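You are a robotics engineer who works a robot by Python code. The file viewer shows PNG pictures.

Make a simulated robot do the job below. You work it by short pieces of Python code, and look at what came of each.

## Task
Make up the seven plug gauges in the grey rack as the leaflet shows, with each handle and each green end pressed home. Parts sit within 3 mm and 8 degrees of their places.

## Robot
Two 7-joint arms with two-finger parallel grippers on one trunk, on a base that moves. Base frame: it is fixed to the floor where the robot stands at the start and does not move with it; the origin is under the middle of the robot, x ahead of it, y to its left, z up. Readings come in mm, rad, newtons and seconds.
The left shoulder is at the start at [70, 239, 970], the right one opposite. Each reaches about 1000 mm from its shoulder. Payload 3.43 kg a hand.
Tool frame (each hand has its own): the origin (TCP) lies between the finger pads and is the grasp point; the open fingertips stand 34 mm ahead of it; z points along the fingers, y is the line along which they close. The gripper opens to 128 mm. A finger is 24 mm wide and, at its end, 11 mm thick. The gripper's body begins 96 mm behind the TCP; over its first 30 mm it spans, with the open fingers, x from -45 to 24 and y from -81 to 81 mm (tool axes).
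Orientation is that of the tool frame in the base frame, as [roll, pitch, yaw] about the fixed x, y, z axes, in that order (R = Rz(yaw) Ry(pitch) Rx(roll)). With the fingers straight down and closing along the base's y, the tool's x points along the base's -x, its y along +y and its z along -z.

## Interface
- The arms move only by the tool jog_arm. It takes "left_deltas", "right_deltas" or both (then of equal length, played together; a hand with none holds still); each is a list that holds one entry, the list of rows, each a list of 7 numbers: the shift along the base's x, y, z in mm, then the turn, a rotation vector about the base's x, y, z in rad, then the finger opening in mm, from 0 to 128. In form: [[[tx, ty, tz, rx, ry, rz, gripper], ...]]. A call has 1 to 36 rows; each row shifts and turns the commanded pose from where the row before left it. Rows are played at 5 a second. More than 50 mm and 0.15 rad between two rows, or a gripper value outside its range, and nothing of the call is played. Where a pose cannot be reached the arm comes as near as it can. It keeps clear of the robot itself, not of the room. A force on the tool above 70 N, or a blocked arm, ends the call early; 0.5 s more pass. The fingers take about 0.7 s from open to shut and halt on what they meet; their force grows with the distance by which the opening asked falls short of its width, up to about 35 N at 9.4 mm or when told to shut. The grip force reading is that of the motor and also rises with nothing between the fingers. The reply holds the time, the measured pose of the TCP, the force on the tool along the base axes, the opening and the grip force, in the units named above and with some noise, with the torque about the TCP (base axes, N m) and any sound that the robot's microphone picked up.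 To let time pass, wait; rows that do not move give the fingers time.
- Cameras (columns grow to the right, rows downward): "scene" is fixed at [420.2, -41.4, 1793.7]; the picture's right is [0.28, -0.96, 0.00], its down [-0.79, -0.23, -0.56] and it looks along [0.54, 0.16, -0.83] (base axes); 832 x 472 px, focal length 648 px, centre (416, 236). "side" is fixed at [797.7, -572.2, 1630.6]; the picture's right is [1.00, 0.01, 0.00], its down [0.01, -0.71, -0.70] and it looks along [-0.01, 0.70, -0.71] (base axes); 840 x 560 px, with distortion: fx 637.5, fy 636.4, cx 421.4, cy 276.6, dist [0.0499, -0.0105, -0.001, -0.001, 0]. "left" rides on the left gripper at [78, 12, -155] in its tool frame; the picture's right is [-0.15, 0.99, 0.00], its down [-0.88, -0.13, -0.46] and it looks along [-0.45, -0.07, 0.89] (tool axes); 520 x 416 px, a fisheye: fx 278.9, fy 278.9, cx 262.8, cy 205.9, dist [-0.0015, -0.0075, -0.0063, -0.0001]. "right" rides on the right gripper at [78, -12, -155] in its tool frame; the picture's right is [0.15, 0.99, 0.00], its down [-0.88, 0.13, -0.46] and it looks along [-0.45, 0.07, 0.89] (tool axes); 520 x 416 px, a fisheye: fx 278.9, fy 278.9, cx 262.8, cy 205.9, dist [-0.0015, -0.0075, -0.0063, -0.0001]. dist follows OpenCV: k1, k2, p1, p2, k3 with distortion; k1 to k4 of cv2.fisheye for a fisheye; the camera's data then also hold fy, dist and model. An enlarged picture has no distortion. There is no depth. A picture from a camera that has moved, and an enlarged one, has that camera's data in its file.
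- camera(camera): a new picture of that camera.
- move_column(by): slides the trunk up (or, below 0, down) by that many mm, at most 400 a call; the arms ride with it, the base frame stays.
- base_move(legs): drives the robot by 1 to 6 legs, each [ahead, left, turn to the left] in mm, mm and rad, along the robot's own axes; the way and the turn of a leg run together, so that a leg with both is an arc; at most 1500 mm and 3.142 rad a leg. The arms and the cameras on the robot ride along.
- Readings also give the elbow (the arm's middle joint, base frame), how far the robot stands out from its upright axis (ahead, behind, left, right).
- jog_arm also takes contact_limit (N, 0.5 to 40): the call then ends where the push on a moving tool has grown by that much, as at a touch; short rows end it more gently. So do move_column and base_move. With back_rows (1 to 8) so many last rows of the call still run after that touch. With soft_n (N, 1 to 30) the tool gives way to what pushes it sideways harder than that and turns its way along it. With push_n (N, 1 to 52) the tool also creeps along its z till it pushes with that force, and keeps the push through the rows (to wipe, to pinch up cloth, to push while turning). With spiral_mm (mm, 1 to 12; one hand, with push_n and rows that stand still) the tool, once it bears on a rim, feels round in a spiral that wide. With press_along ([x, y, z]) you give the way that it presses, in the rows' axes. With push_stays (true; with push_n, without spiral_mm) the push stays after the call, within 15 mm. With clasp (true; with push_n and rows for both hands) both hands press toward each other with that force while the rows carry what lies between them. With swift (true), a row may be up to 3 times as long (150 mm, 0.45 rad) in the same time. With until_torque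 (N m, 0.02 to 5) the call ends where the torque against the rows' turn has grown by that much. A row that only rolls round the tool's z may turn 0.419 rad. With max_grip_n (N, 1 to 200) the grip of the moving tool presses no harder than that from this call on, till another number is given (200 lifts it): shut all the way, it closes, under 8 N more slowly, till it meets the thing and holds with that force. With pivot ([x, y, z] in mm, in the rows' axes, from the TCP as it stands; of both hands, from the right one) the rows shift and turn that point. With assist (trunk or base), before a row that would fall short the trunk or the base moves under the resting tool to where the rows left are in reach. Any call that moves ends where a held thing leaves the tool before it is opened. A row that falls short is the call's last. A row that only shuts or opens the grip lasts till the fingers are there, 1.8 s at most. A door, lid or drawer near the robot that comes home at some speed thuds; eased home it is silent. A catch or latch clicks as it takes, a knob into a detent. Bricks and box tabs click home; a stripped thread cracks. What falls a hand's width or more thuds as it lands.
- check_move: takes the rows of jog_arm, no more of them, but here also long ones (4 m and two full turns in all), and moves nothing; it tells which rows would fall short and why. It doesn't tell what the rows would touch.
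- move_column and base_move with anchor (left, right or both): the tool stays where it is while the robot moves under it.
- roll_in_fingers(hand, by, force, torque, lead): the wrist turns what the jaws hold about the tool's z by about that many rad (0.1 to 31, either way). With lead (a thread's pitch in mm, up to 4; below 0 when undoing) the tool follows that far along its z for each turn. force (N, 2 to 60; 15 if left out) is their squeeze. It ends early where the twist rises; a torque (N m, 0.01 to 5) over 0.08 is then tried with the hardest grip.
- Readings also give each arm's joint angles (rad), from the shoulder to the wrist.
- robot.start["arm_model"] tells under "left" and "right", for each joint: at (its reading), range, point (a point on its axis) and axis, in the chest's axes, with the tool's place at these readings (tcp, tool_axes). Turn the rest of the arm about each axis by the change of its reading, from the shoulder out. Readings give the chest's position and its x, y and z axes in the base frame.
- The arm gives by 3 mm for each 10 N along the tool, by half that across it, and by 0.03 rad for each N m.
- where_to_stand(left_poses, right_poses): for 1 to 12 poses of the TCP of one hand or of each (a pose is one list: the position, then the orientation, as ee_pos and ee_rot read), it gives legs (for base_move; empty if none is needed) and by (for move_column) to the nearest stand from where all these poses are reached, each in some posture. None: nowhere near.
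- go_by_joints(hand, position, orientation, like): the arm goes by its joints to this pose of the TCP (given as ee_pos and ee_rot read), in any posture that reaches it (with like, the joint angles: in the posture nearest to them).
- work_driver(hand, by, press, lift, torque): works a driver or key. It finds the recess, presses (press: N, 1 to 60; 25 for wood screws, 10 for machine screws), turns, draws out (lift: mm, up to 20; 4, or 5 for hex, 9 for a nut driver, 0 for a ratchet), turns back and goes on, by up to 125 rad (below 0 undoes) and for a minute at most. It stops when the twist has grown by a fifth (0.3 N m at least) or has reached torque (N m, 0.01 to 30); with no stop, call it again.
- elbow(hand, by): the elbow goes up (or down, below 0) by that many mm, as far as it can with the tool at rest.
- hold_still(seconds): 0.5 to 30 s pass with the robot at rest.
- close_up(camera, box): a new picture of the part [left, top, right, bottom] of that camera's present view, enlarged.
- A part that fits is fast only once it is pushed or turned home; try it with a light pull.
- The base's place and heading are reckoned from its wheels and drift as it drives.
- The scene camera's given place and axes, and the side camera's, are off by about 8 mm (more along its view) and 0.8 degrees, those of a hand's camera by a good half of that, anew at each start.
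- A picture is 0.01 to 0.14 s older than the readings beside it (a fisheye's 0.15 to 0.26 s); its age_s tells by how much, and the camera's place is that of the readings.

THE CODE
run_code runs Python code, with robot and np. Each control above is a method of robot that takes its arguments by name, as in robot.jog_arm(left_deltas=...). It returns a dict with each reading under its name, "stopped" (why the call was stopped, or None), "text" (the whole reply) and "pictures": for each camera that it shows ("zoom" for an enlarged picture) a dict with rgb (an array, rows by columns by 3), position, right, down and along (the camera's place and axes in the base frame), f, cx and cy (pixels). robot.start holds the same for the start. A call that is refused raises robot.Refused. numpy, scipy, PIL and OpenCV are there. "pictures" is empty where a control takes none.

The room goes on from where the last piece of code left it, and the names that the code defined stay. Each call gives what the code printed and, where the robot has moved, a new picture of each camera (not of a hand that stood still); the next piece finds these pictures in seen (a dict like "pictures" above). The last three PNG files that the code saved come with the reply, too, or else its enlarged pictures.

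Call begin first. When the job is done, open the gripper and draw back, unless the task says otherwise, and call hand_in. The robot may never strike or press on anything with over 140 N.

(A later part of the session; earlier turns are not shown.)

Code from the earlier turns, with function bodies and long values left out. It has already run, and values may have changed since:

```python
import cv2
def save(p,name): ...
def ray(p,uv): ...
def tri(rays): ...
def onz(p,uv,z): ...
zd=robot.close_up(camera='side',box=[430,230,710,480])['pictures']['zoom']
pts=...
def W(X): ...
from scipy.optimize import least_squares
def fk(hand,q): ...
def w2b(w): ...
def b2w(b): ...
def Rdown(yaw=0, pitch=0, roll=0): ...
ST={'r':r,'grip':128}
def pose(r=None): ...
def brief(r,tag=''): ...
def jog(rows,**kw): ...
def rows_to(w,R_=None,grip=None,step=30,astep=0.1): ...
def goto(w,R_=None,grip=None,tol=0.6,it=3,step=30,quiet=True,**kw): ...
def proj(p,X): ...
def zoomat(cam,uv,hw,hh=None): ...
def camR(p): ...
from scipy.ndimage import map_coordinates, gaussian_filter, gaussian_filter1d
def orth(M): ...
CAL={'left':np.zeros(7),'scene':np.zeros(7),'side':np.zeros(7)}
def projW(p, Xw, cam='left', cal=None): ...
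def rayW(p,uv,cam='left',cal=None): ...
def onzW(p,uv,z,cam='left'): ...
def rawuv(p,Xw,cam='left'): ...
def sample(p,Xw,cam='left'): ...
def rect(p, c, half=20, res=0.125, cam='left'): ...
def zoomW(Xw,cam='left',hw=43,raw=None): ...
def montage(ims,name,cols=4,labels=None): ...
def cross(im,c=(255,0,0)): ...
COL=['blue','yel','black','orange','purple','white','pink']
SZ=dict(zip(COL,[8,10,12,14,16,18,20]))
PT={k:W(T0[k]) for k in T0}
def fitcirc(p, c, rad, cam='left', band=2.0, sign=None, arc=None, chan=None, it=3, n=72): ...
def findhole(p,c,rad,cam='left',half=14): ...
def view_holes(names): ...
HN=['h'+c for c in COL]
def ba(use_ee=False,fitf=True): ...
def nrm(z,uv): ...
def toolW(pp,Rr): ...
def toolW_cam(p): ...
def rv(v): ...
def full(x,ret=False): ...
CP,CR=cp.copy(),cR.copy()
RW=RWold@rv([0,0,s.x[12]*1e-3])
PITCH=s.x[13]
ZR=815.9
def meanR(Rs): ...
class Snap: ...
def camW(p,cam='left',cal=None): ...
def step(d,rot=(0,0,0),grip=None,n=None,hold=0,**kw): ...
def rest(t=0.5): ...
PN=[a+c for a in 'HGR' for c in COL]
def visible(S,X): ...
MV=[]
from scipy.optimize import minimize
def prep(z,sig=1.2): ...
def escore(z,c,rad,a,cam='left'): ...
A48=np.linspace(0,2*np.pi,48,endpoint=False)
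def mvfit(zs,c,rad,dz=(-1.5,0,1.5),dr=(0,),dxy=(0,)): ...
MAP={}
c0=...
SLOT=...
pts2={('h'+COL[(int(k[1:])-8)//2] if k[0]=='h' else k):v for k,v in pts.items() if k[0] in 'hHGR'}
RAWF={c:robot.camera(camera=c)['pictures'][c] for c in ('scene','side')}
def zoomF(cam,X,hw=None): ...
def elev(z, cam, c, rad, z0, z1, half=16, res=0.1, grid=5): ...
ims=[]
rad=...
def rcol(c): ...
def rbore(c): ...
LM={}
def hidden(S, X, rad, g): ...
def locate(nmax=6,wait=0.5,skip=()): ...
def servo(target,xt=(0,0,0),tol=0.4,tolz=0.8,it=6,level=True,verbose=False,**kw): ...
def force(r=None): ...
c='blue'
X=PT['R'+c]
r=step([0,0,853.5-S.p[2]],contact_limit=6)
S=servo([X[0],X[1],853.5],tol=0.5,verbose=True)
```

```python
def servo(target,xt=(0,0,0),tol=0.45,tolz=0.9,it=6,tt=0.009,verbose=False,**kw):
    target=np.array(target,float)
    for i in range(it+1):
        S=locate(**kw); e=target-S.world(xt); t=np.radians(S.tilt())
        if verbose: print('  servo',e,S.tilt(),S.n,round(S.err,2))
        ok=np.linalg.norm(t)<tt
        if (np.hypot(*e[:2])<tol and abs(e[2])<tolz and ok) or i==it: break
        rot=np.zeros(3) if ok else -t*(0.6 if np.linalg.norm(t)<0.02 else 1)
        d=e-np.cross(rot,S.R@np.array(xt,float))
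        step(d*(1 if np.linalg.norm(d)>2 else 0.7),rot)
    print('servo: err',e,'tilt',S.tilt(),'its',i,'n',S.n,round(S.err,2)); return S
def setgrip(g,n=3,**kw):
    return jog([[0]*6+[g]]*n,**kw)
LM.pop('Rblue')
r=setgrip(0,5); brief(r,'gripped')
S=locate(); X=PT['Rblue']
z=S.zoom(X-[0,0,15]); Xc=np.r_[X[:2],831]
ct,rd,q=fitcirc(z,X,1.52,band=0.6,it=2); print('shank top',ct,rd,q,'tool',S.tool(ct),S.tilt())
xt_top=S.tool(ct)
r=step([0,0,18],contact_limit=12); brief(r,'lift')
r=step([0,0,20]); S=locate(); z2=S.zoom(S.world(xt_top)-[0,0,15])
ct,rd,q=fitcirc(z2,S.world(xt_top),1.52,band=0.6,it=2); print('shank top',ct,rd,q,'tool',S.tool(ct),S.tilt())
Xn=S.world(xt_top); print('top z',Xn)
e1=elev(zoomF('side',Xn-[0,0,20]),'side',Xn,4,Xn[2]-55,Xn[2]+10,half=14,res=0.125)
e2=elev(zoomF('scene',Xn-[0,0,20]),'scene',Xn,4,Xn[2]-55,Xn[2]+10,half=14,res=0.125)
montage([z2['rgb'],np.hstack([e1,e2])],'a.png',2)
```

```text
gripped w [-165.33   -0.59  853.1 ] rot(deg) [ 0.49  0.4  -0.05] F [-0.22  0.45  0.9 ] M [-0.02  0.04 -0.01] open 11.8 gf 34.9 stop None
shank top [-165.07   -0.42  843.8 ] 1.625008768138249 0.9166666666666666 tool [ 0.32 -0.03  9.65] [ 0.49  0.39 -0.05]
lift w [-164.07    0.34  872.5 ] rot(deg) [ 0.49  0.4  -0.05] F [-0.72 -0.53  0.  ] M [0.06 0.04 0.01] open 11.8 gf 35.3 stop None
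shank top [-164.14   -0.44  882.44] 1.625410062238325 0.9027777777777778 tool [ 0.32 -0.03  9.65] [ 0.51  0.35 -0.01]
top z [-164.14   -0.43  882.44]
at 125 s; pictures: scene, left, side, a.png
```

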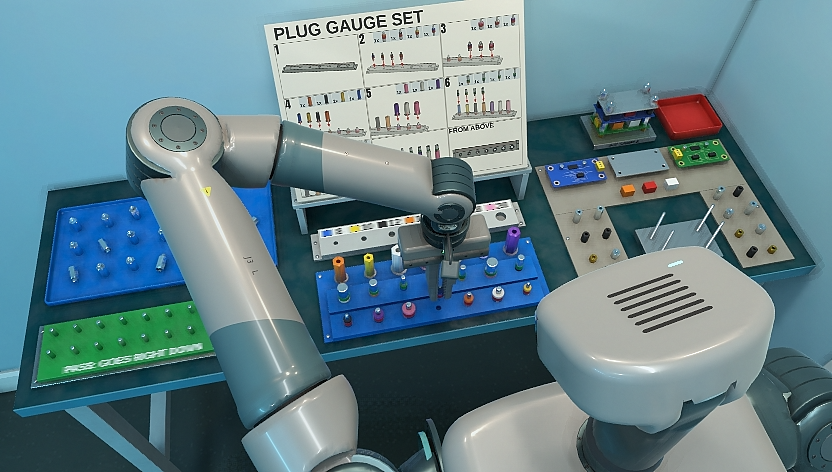

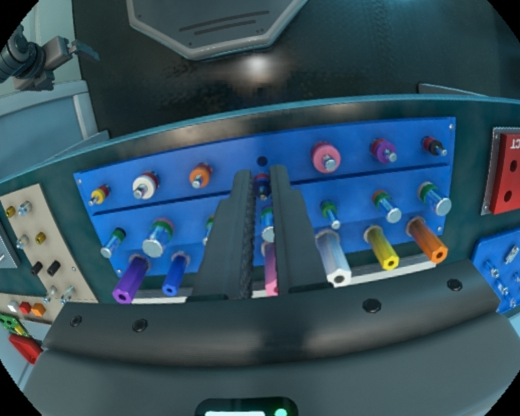

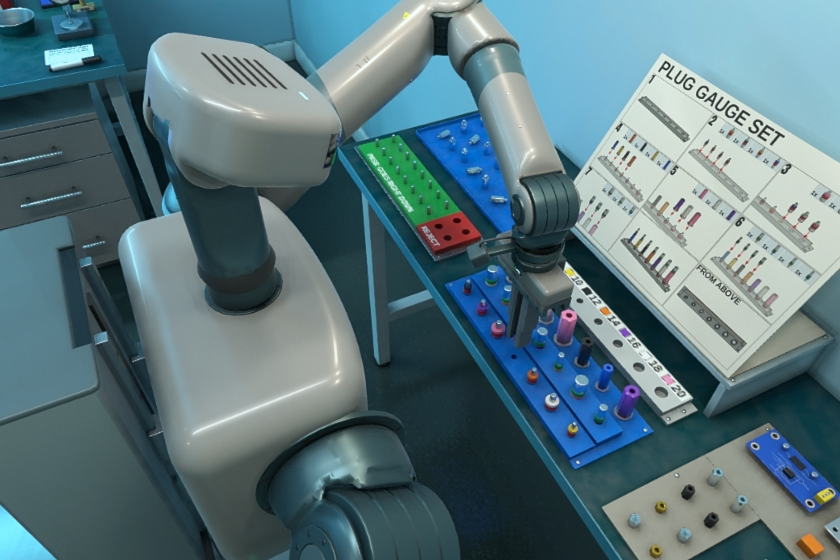

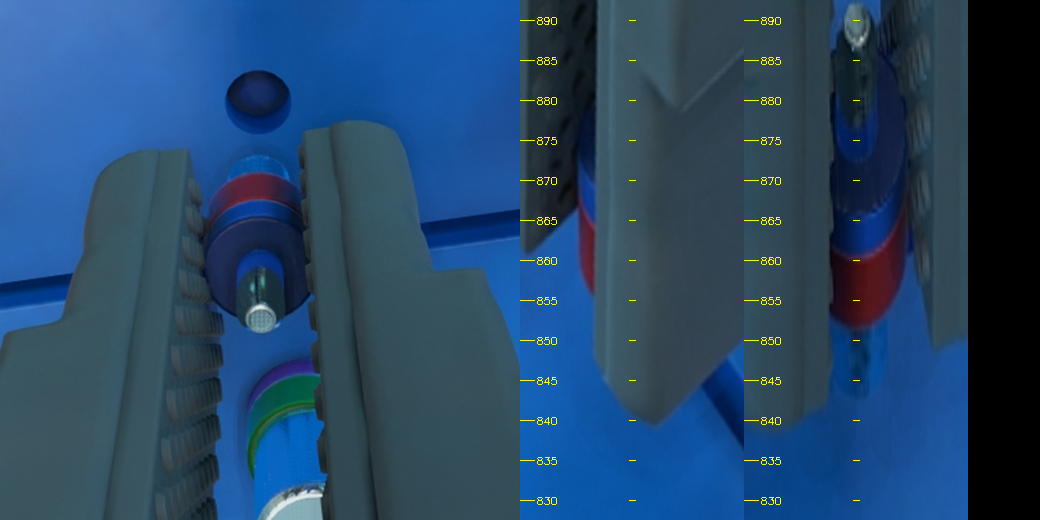

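```python
xt=xt_top+np.array([-np.radians(0.39)*41,0,41]); print(xt)
def rise(z):
    p=b2w(pose()[0]); 
    if z>p[2]: return step([0,0,z-p[2]])
rise(937); Hh=PT['h'+c]
goto([Hh[0],Hh[1],937],it=0)
goto([Hh[0],Hh[1],ZR+xt[2]+10],it=0)
S=servo(Hh+[0,0,10],xt,tol=0.7,verbose=True,skip=('h'+c,))
z1=S.zoom(S.world(xt)); 
S=servo(Hh+[0,0,2.5],xt,tol=0.4,verbose=True,skip=('h'+c,))
z2=S.zoom(S.world(xt))
def draw(z,circs,cam='left'):
    im=z['rgb'].copy()
    for X,rad,col in circs:
        a=np.linspace(0,2*np.pi,24,endpoint=False)
        for uv in projW(z,np.array(X)+rad*np.stack([np.cos(a),np.sin(a),0*a],1),cam):
            cv2.circle(im,(int(round(uv[0])),int(round(uv[1]))),0,col,2)
    return im
zsd=zoomF('side',Hh+[0,0,10]); zsc=zoomF('scene',Hh+[0,0,10])
cs=[(S.world(xt),3.2,(255,0,0)),(S.world(xt_top),1.6,(255,255,0))]
up=lambda im,f=2:cv2.resize(im,None,fx=f,fy=f,interpolation=cv2.INTER_CUBIC)
montage([draw(z2,cs),up(draw(zsd,cs,'side')[150:410,290:550]),up(draw(zsc,cs,'scene')[106:366,286:546])],'a.png',3)
```

```text
[ 0.04 -0.03 50.65]
goto w [  0.95 156.66 934.9 ] rot(deg) [-0.26  0.29  0.41] F [ 0.22 -0.22 -0.9 ] M [-0.02  0.04 -0.02] open 0.0 gf 24.4 stop stopped in row 8 (left hand): the held thing left the tool; the commanded pose is now the measured one
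  servo [0.97 1.39 1.15] [ 0.22 -0.14 -0.11] 6 0.09
  servo [-0.   -0.77 -0.1 ] [ 0.24 -0.24 -0.1 ] 6 0.13
  servo [ 0.09 -0.72 -0.06] [ 0.24 -0.21 -0.11] 6 0.13
  servo [-0.07  0.32 -1.18] [ 0.25 -0.25 -0.06] 6 0.09
  servo [-0.02 -0.01 -0.16] [ 0.26 -0.21 -0.1 ] 6 0.14
servo: err [-0.02 -0.01 -0.16] tilt [ 0.26 -0.21 -0.1 ] its 4 n 6 0.14
  servo [ 0.03 -0.01 -7.61] [ 0.26 -0.24 -0.07] 6 0.11
  servo [0.4  0.71 0.45] [ 0.21 -0.16 -0.1 ] 6 0.12
  servo [-0.33 -0.52  0.49] [ 0.2  -0.17 -0.1 ] 6 0.13
  servo [-0.04  0.17 -0.59] [ 0.24 -0.26 -0.07] 6 0.11
servo: err [-0.04  0.17 -0.59] tilt [ 0.24 -0.26 -0.07] its 3 n 6 0.11
at 138 s; pictures: scene, left, side, a.png
```

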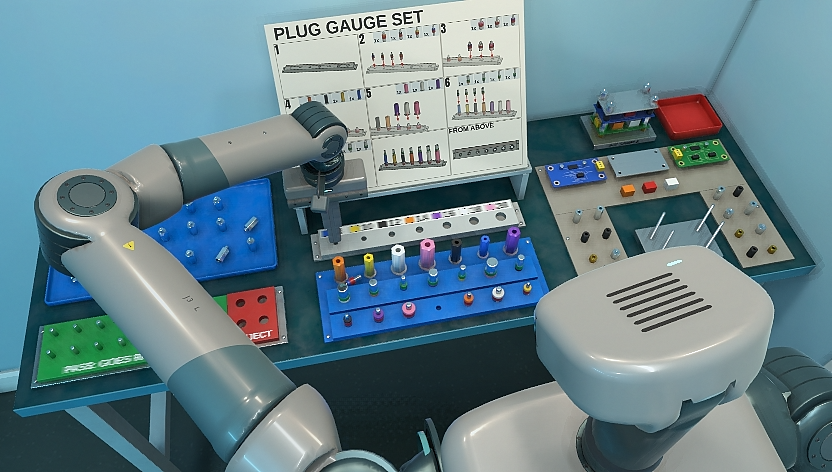

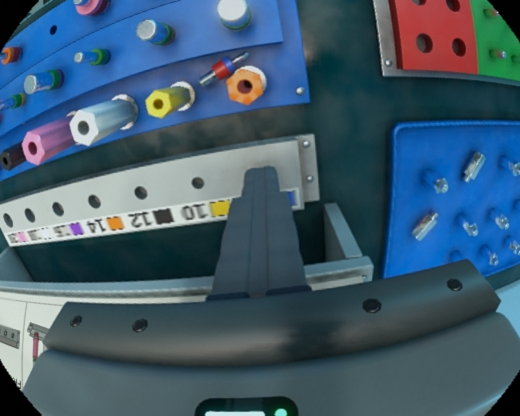

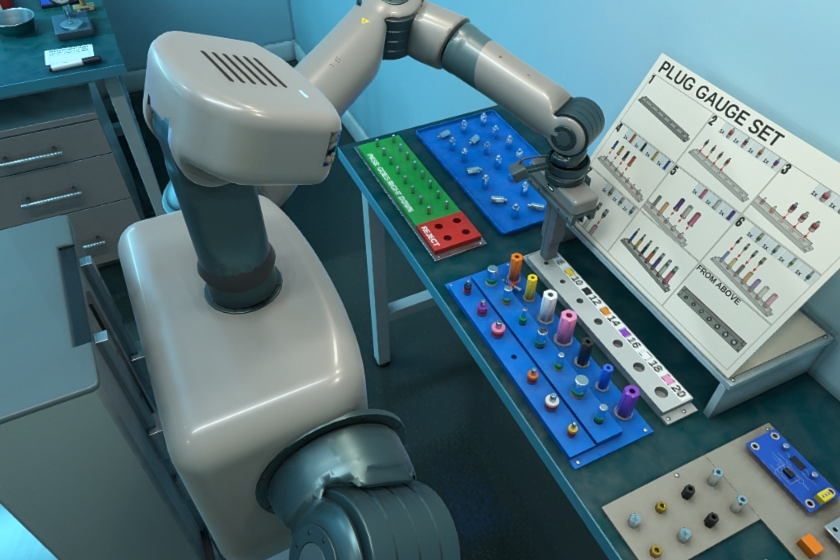

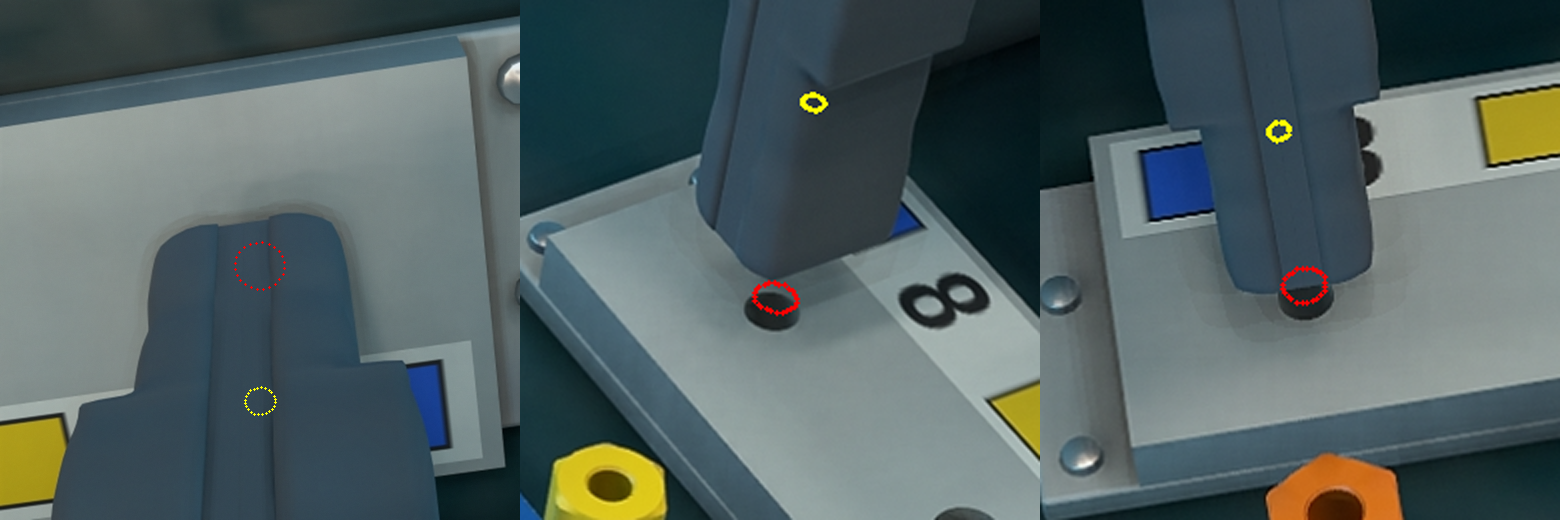

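```python
rise(930); goto([-20,130,930],grip=100,it=0)
S=locate(skip=('Horange',)); print(S.used,S.err)
Xf=np.array([-88,135,815.])
z1=S.zoom(Xf,hw=50); zsd=zoomF('side',Xf); zsc=zoomF('scene',Xf)
save(z1,'a.png'); save(zsd,'b.png'); save(zsc,'c.png')
for k in ('Horange','Hyel','Hwhite','Gwhite','Gorange'):
    z=S.zoom(LM[k][0]); print(k,fitcirc(z,LM[k][0],LM[k][1],band=1.2),LM[k])
```

```text
['Hyel', 'hblue', 'hyel', 'Hwhite', 'Gwhite', 'Gorange'] 0.06215972821682145
Horange (array([-68.71, 156.8 , 860.6 ]), np.float64(4.20593007495302), 0.7638888888888888) (array([-69.15, 156.39, 860.6 ]), 3.975)
Hyel (array([-69.37, 104.17, 856.6 ]), np.float64(3.39994394727937), 0.8194444444444444) (array([-69.15, 104.27, 856.6 ]), 3.185)
Hwhite (array([-69.14,  52.15, 864.6 ]), np.float64(4.773320997703628), 1.0) (array([-69.15,  52.16, 864.6 ]), 4.765000000000001)
Gwhite (array([-117.59,  156.14,  853.  ]), np.float64(7.749956879385616), 0.7083333333333334) (array([-117.27,  156.39,  853.  ]), 8.21)
Gorange (array([-117.56,  104.6 ,  853.  ]), np.float64(5.846308204678761), 0.6944444444444444) (array([-117.27,  104.27,  853.  ]), 6.21)
at 141 s; pictures: scene, left, side, a.png, b.png, c.png
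```

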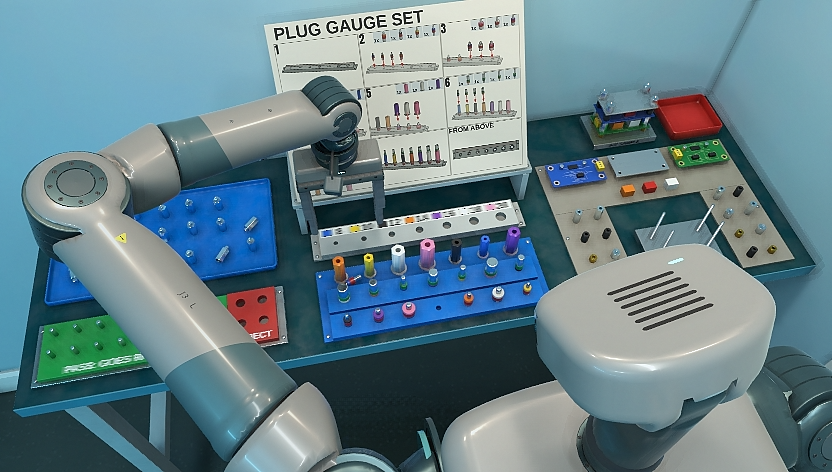

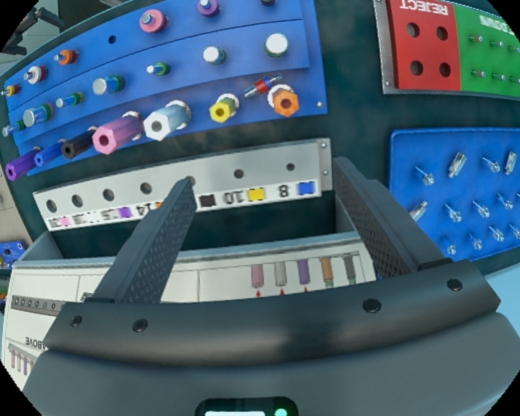

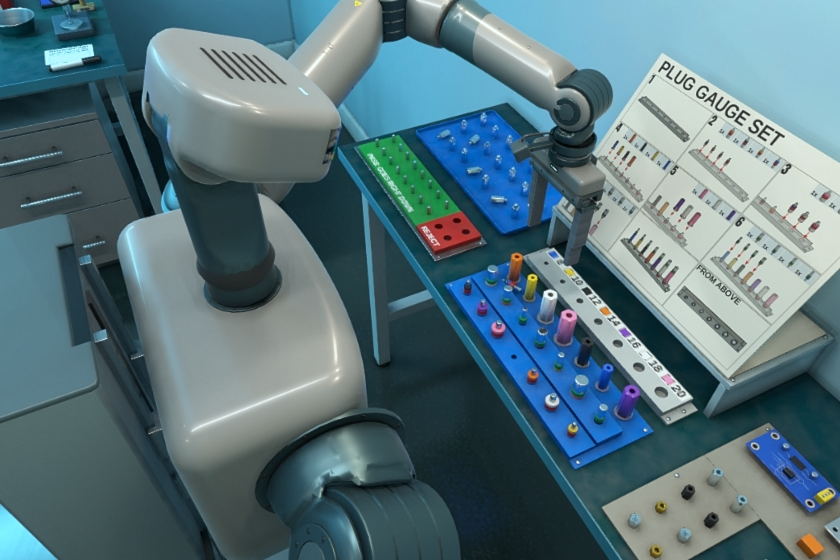

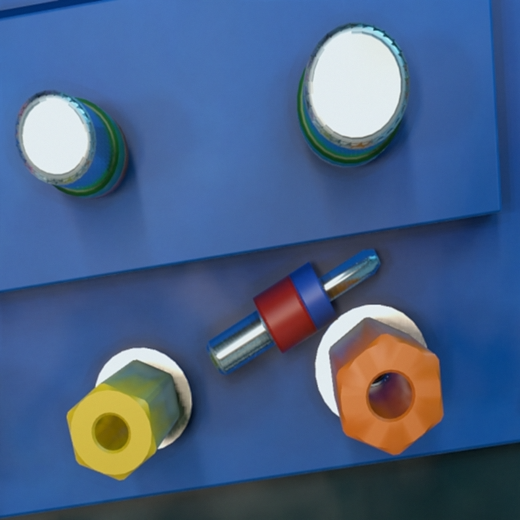

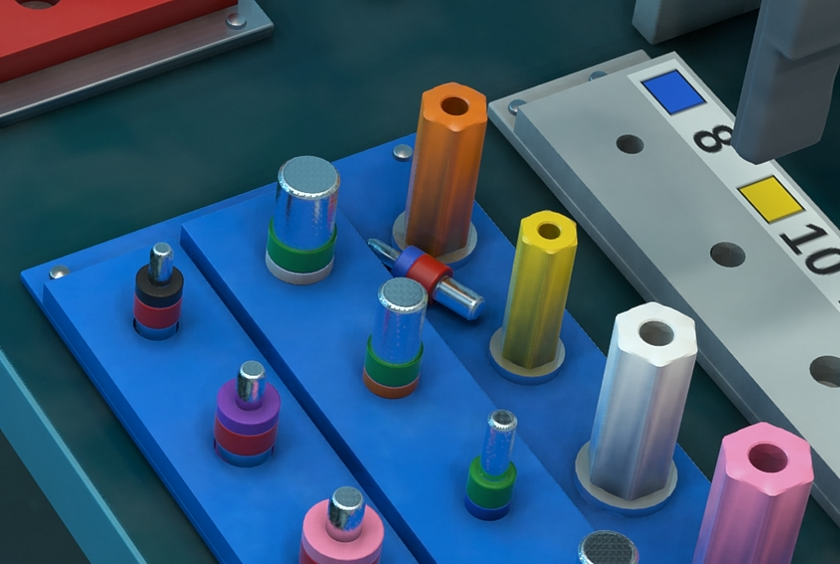

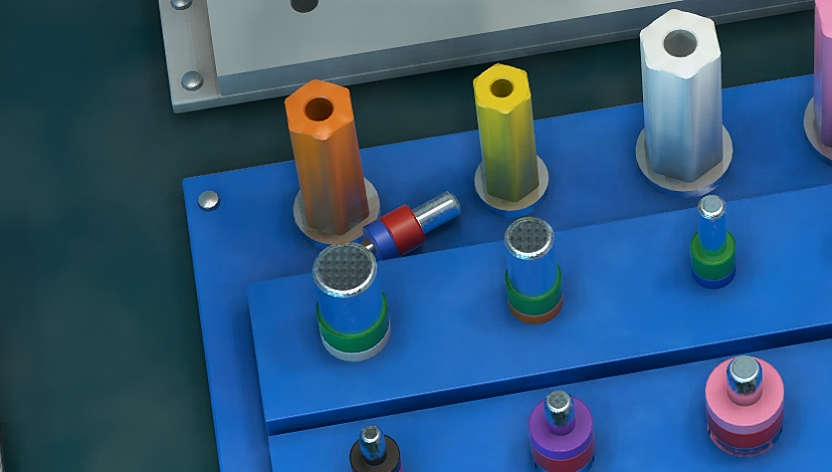

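```python
class Abort(Exception): pass
LOG=[]
def jog(rows,ok=False,**kw):
    r=robot.jog_arm(left_deltas=[[list(map(float,x)) for x in rows]],**kw)
    ST['r']=r; ST['grip']=float(rows[-1][6]); LOG.append(r['text'])
    for k in r:
        if 'sound' in k or 'heard' in k or 'micro' in k: print('SOUND',k,r[k])
    if r['stopped'] and not ok:
        print(r['text']); raise Abort(r['stopped'])
    return r
def topview(z,c,half=40,res=0.1,cam='left'):
    im=np.ascontiguousarray(rect(z,c,half,res,cam))
    for v in range(int(np.ceil((c[0]-half)/10))*10,int(c[0]+half)+1,10):
        y=int(round((c[0]+half-v)/res)); cv2.line(im,(0,y),(10,y),(255,255,0),1); cv2.putText(im,str(v),(12,y+4),0,0.35,(255,255,0),1)
        for u in range(int(np.ceil((c[1]-half)/10))*10,int(c[1]+half)+1,10):
            x=int(round((c[1]+half-u)/res)); cv2.circle(im,(x,y),1,(255,255,0),-1)
    for u in range(int(np.ceil((c[1]-half)/10))*10,int(c[1]+half)+1,10):
        x=int(round((c[1]+half-u)/res)); cv2.putText(im,str(u),(x-10,12),0,0.35,(255,255,0),1)
    return im
print(S.cam()[0])
# tray base height from the flange rims, step height from the emptied hole
for k,rad in (('Hpink',14.3),('Hwhite',13.3)):
    zz=[V.z[k] for V in MV if k in V.z]; print(k,mvfit(zz,np.r_[PT[k][:2],805],rad,dz=(-2,-1,0,1),dr=(-1,-.5,0,.5,1)))
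zh=[S.zoom([-165.4,0,812])]
print('tray hole',fitcirc(zh[0],[-165.4,0,812],4.5,band=1.5),fitcirc(zoomF('side',[-165.4,0,812]),[-165.4,0,812],4.5,'side',band=1.5),fitcirc(zoomF('scene',[-165.4,0,812]),[-165.4,0,812],4.5,'scene',band=1.5))
for k in ('hblue','horange','hpink'):
    zz=[v['obs'][k][0] for v in []]
z=S.zoom(PT['hblue']); montage([topview(z1,[-82,133,808],40,0.1),topview(zsd,[-82,133,808],40,0.1,'side')],'a.png',2)
```

```text
[ -95.13  142.5  1077.44]
Hpink (array([-69.18,  -0.01, 806.92]), np.float64(15.35162916592181), np.float64(4.4771390776589834))
Hwhite (array([-69.2 ,  52.09, 807.02]), np.float64(14.48435852018386), np.float64(4.756889935580209))
tray hole (array([-165.34,    0.05,  812.  ]), np.float64(4.72980065523158), 1.0) (array([-165.33,    0.1 ,  812.  ]), np.float64(4.728075312777946), 1.0) (array([-165.31,    0.04,  812.  ]), np.float64(4.748382743751267), 1.0)
at 141 s; pictures: a.png
```

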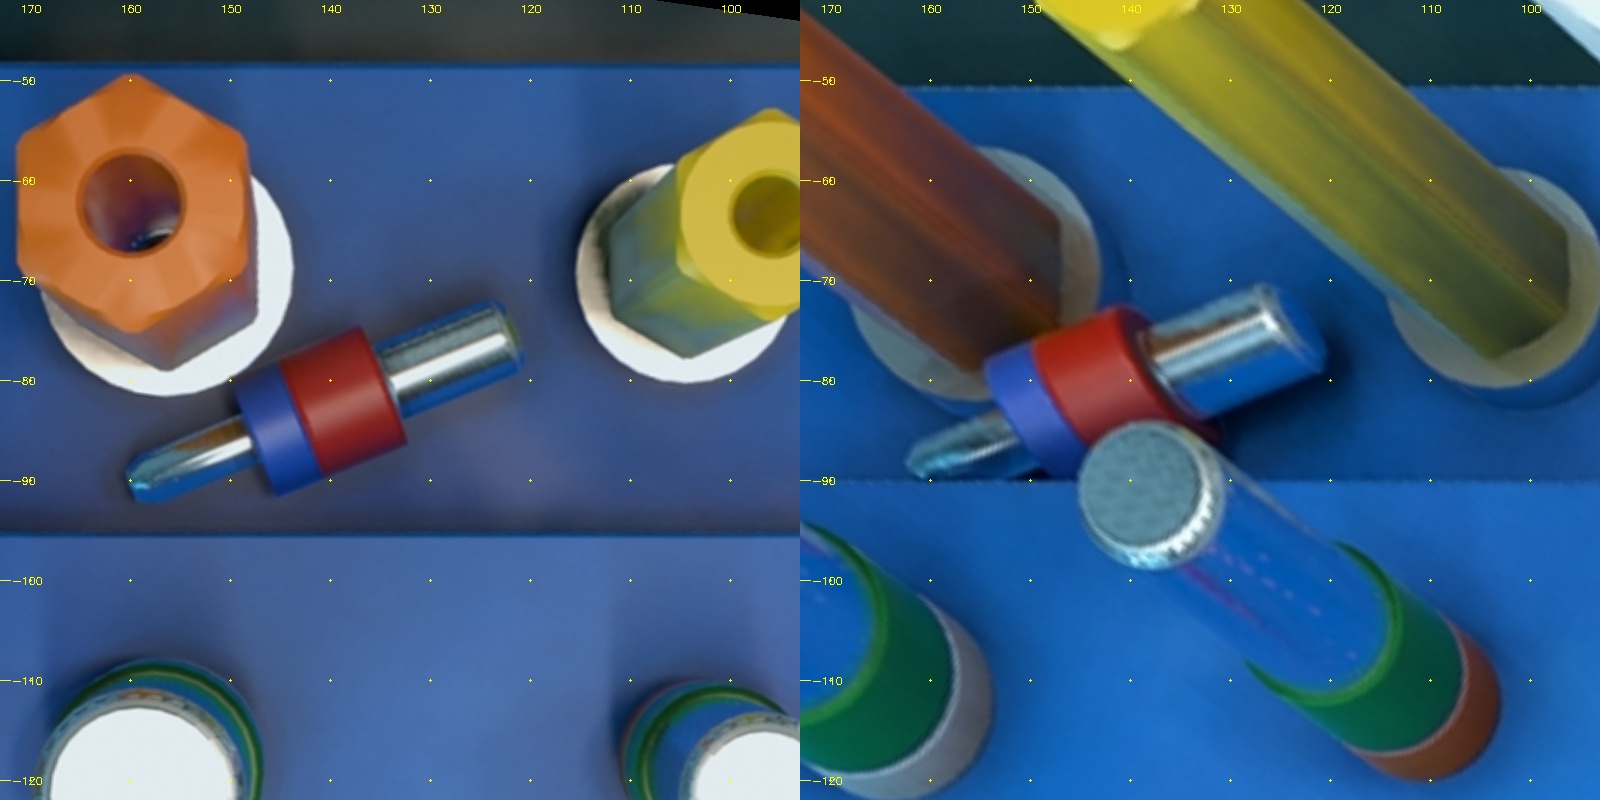

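```python
def rshank(c): return 1.62+(SZ[c]-8)*0.198
def rtray(c): return SZ[c]/2+0.73
LM['tRblue']=(np.array([-165.35,0.05,812.0]),rtray('blue'))
for k in ('Horange','Hyel'): LM.pop(k,None)
def travel(n,l,z,grip=None,stp=30):
    rise(z); return goto([n,l,z],grip=grip,it=0,step=stp)
def approach(X,zt,g,zclear,ztrav):
    travel(X[0],X[1],ztrav,grip=g)
    goto([X[0],X[1],zclear],it=0)
    S=servo([X[0],X[1],zclear],tol=0.9,tolz=1.5,it=3)
    r=step([0,0,zt-S.p[2]],contact_limit=6)
    return servo([X[0],X[1],zt],tol=0.6,tolz=0.7,it=4)
def seetop(S,X,rad,band=0.6):
    z=S.zoom(X-np.array([0,0,10])); X=np.array(X,float)
    c0=max([X+np.array([a,b,0]) for a in np.arange(-1.2,1.3,.3) for b in np.arange(-1.2,1.3,.3)],key=lambda c:escore(z,c,rad,A48))
    ct,rd,q=fitcirc(z,c0,rad,band=band,it=2); return ct,rd,q,z
HELD={}
def pickR(c):
    X=PT['R'+c]; approach(X,852.0,2*rcol(c)+16,886,930); LM.pop('R'+c,None)
    r=setgrip(0,5); brief(r,'gripped'); S=locate()
    ct,rd,q,z=seetop(S,X,rshank(c),0.4); top=S.tool(ct); tip=S.tool(ct-[0,0,41]); tip[1]=top[1]
    HELD.update(c=c,top=top,tip=tip,rad=rshank(c)); print('top',top,'tip',tip,round(rd,2),q)
def slip(S=None):
    S=S or Snap(); ct,rd,q,z=seetop(S,S.world(HELD['top']),HELD['rad'],0.4); d=S.tool(ct)-HELD['top']
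    print('shift in fingers',d,round(rd,2),round(q,2),'open',ST['r']['left_opening']); return d,z
pickR('yel')
r=step([0,0,6],contact_limit=12); rest(10); slip()
r=step([0,0,6],contact_limit=12); rest(0.5); slip()
step([10,0,0]); step([-10,0,0]); step([0,15,0]); step([0,-15,0]); rest(5); d,z=slip(); save(z,'a.png')
```

```text
servo: err [0.08 0.18 0.26] tilt [ 0.05 -0.22 -0.43] its 3 n 6 0.03
servo: err [-0.19 -0.34 -0.01] tilt [ 0.07 -0.26 -0.4 ] its 1 n 6 0.04
gripped w [-165.05 -154.75  852.2 ] rot(deg) [-0.38 -0.06 -0.5 ] F [ 0.67 -0.45  0.  ] M [-0.02 -0.04  0.  ] open 11.8 gf 34.5 stop None
top [ 0.13 -0.16  8.21] tip [ 0.23 -0.16 49.2 ] 2.01 0.8472222222222222
shift in fingers [ 0.01  0.02 -0.  ] 2.02 0.9 open 11.8
shift in fingers [-0.01  0.02 -0.  ] 2.03 0.88 open 11.8
shift in fingers [ 0.    0.03 -0.  ] 2.04 0.82 open 11.8
at 174 s; pictures: scene, left, side, a.png
```

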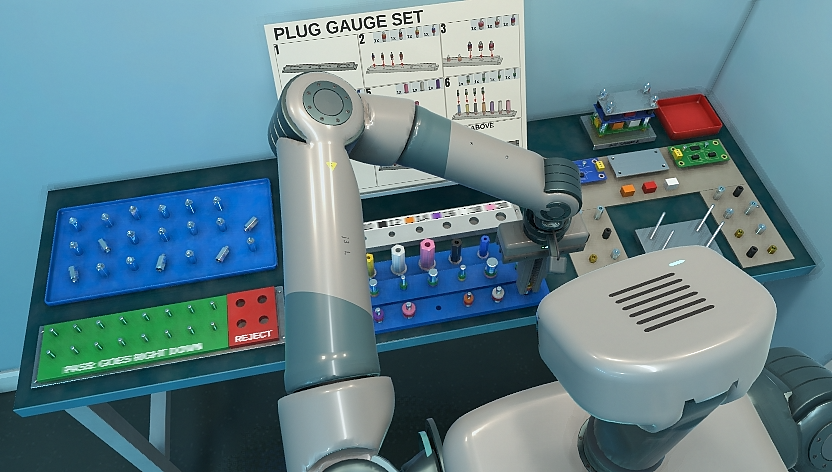

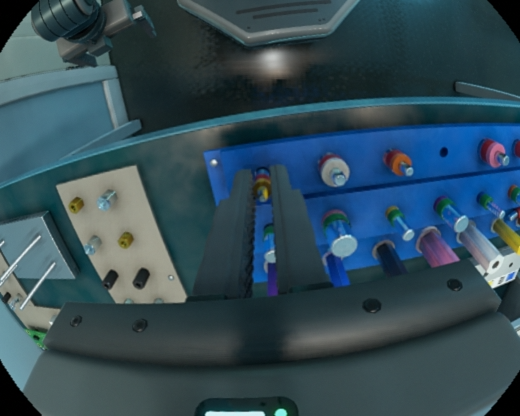

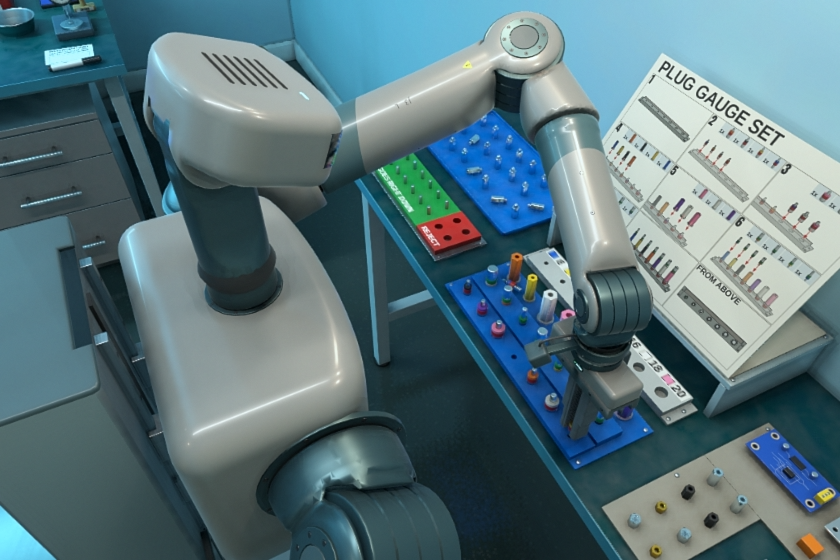

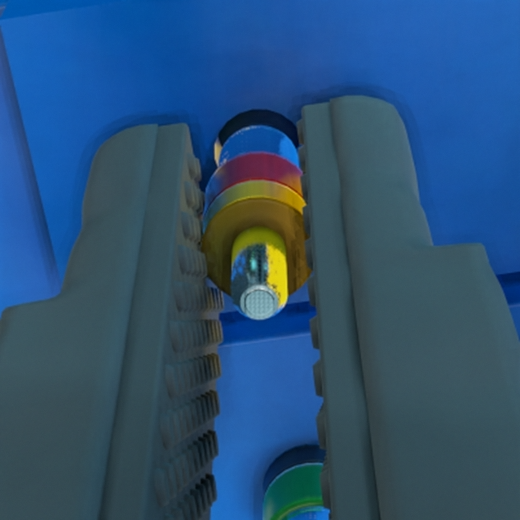

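```python
def slow(d,v=10):
    d=np.array(d,float); L=np.linalg.norm(d)
    if L<0.01: return ST['r']
    n=int(np.clip(np.ceil(L/v)+2,2,36)); w=np.ones(n); 
    if n>3: w[0]=w[-1]=0.35; w[1]=w[-2]=0.75
    w/=w.sum()
    return jog([list(RW@d*x)+[0,0,0,ST['grip']] for x in w])
def here(): return b2w(pose()[0])
def slowto(w,v=10): return slow(np.array(w,float)-here(),v)
c='yel'; LM['tR'+c]=(np.r_[-165.35,PT['R'+c][1],812.0],rtray(c))
p=here(); slowto([p[0],p[1],925]); rest(.5); slip()
slowto([0,p[1],925]); rest(.5); slip()
Hh=PT['h'+c]; slowto([0,p[1],885]); slowto([0,Hh[1],885]); rest(.5); slip()
LM.pop('h'+c)
xt=HELD['tip']
S=servo(Hh+[0,0,8],xt,tol=0.9,tolz=1.2)
S=servo(Hh+[0,0,2.0],xt,tol=0.4,verbose=True); slip(S)
def look3(S,X,cs,name='a.png'):
    z2=S.zoom(X); zsd=zoomF('side',X); zsc=zoomF('scene',X)
    montage([draw(z2,cs)[60:460,60:460],up(draw(zsd,cs,'side')[180:380,320:520]),up(draw(zsc,cs,'scene')[136:336,316:516])],name,3)
look3(S,Hh+[0,0,10],[])
```

```text
shift in fingers [ 0.01  0.02 -0.  ] 2.01 0.88 open 11.8
shift in fingers [-0.    0.02 -0.  ] 2.03 0.85 open 11.8
shift in fingers [-0.4   0.01  0.  ] 2.0 0.75 open 11.8
servo: err [-0.09  0.18 -0.14] tilt [0.14 0.05 0.12] its 3 n 6 0.03
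  servo [-0.09  0.19 -6.14] [0.14 0.06 0.1 ] 6 0.03
  servo [ 0.09 -0.37 -0.35] [0.15 0.04 0.09] 6 0.03
servo: err [ 0.09 -0.37 -0.35] tilt [0.15 0.04 0.09] its 1 n 6 0.03
shift in fingers [-0.05 -0.   -0.  ] 2.05 0.57 open 11.8
at 195 s; pictures: scene, left, side, a.png
```

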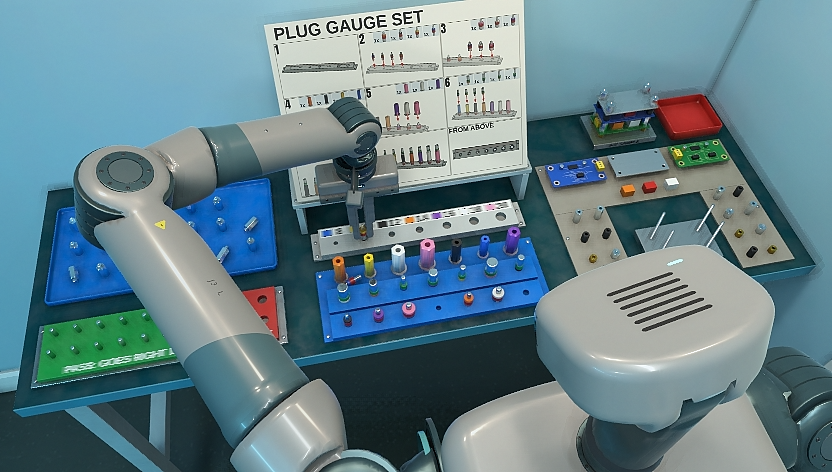

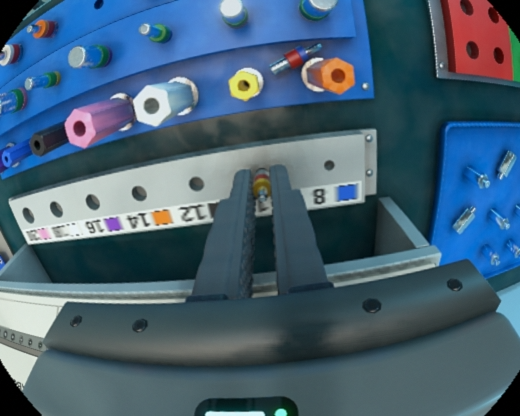

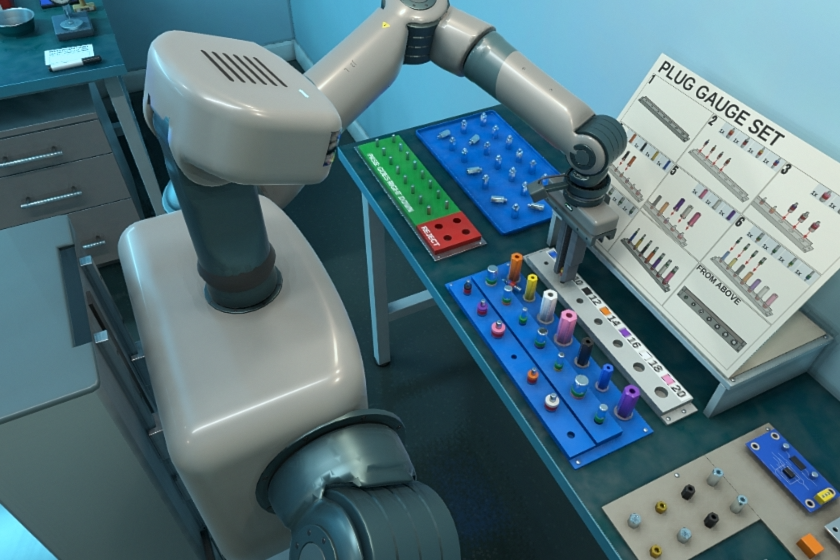

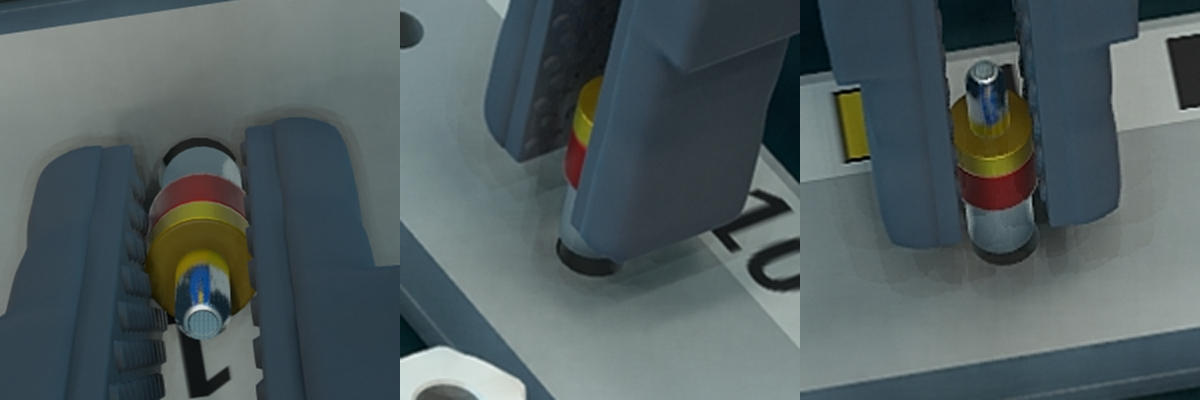

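```python
r=step([0,0,-18],n=18,contact_limit=5,ok=True); print(r['text'])
S=locate(); brief(ST['r']); print('tip',S.world(xt)); slip(S)
look3(S,Hh+[0,0,10],[])
```

```text
time: 199.5
left_ee_pos: [1047.1, 220.1, 855.8]
left_ee_rot: [3.139, -0.003, -2.674]
left_contact_force: [-0.4, 0.6, -0.4]
left_moment: [-0.01, 0.0, -0.01]
left_opening: 11.8
left_grip_force: 34.7
left_joint angles: [1.815, 0.562, -2.004, 1.791, 1.714, -1.237, 1.148]
left_elbow: [776.8, 394.0, 1200.1]
right_ee_pos: [951.9, -407.7, 486.8]
right_ee_rot: [-2.933, 0.086, -2.496]
right_contact_force: [-0.1, -0.4, 0.5]
right_moment: [0.01, 0.0, 0.04]
right_opening: 128.0
right_grip_force: 0.0
right_joint angles: [-0.597, 0.26, -0.009, 2.154, -0.002, -1.452, 0.01]
right_elbow: [629.2, -573.5, 758.4]
left joints allow a turn about the tool's z of: [4.014, -1.92]
trunk travel left (down, up): [-600.0, 340.0]
robot x, y, heading: [591.3, -198.9, 0.482]
stands out: [652.0, 299.0, 523.0, 433.0]
chest position: [592.3, -200.7, 1119.4]
chest axes: [[0.8868, 0.4622, -0.0023], [-0.4622, 0.8868, 0.0001], [0.002, 0.001, 1.0]]
stopped in row 18 (left hand): the force on the tool changed by as much as was asked; the commanded pose now lies on the row's line, as far along as the tool got
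 w [  1.03 104.42 855.8 ] rot(deg) [0.15 0.17 0.01] F [-0.58 -0.71  1.4 ] M [-0.   -0.01 -0.02] open 11.8 gf 35.1 stop None
tip [  0.46 104.55 804.74]
shift in fingers [-0.23 -0.02 -0.  ] 1.78 0.72 open 11.8
at 200 s; pictures: scene, left, side, a.png
```

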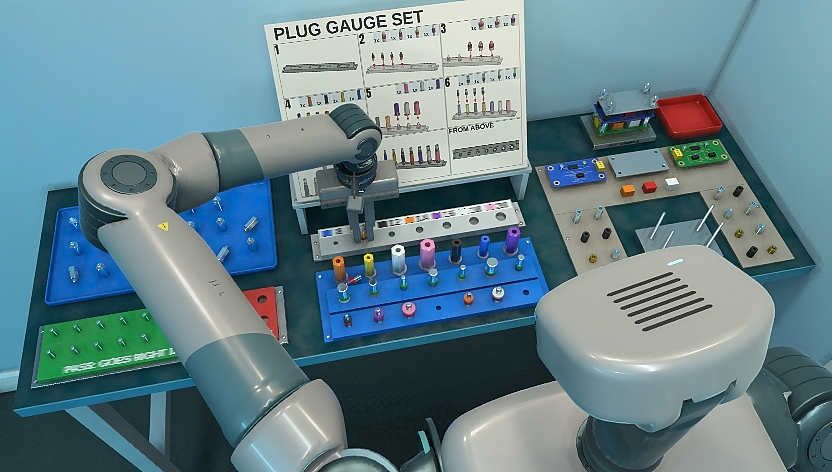

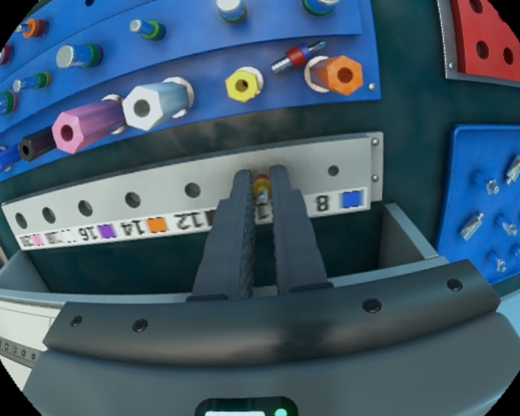

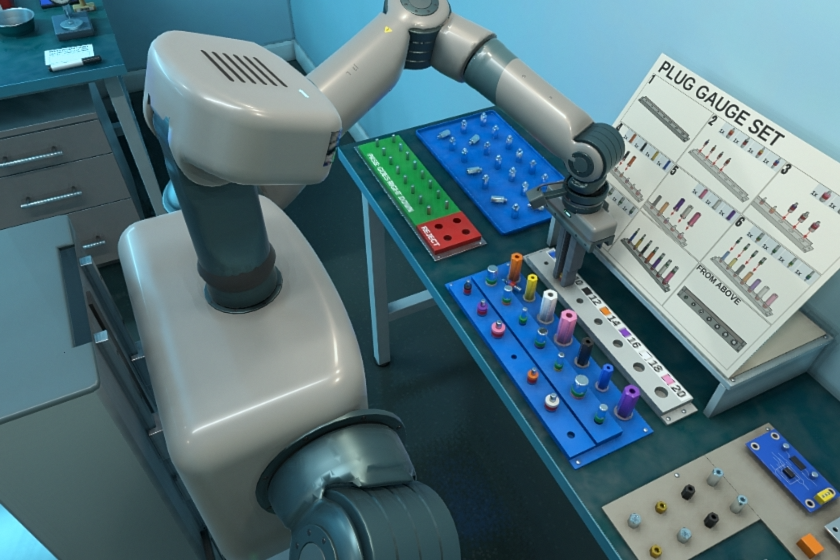

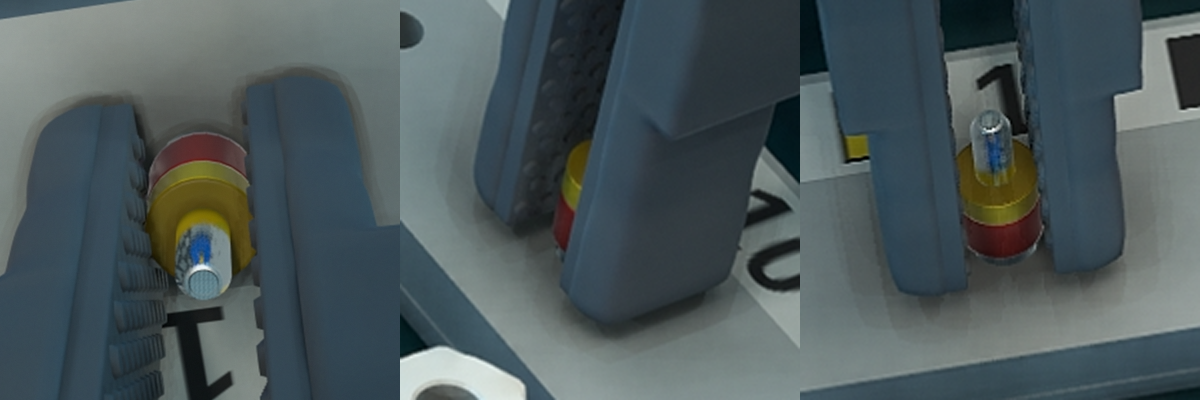

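```python
def measure(S,X,rad,cams=('side','scene'),dz=(-1,0,1)):
    zz=[(S.zoom(X),'left')]+[(zoomF(cm,X),cm) for cm in cams]
    f=lambda x:-sum(escore(z,x[:3],x[3],A48,cm) for z,cm in zz)
    st=[np.r_[X+np.array([a,b,d]),rad] for a in (-.5,0,.5) for b in (-.5,0,.5) for d in dz]; st.sort(key=f); x0=st[0]
    q=minimize(f,x0,method='Nelder-Mead',options={'initial_simplex':np.vstack([x0,x0+np.diag([.3,.3,.4,.1])]),'xatol':0.02,'fatol':0.002})
    return q.x[:3],q.x[3],np.array([escore(z,q.x[:3],q.x[3],A48,cm) for z,cm in zz])
setgrip(2*rcol(c)+14,4); step([0,0,35]); setgrip(50,3); step([0,0,20])
S=locate()
print(measure(S,np.r_[Hh[:2],845.3],rshank(c)),measure(S,np.r_[Hh[:2],832.3],rcol(c)))
look3(S,Hh+[0,0,10],[])
```

```text
(array([  0.4 , 104.59, 845.47]), np.float64(2.1143231027011753), array([4.43, 5.05, 4.96])) (array([  0.29, 104.5 , 832.66]), np.float64(6.5922016577677205), array([3.58, 3.67, 3.89]))
at 204 s; pictures: scene, left, side, a.png
```

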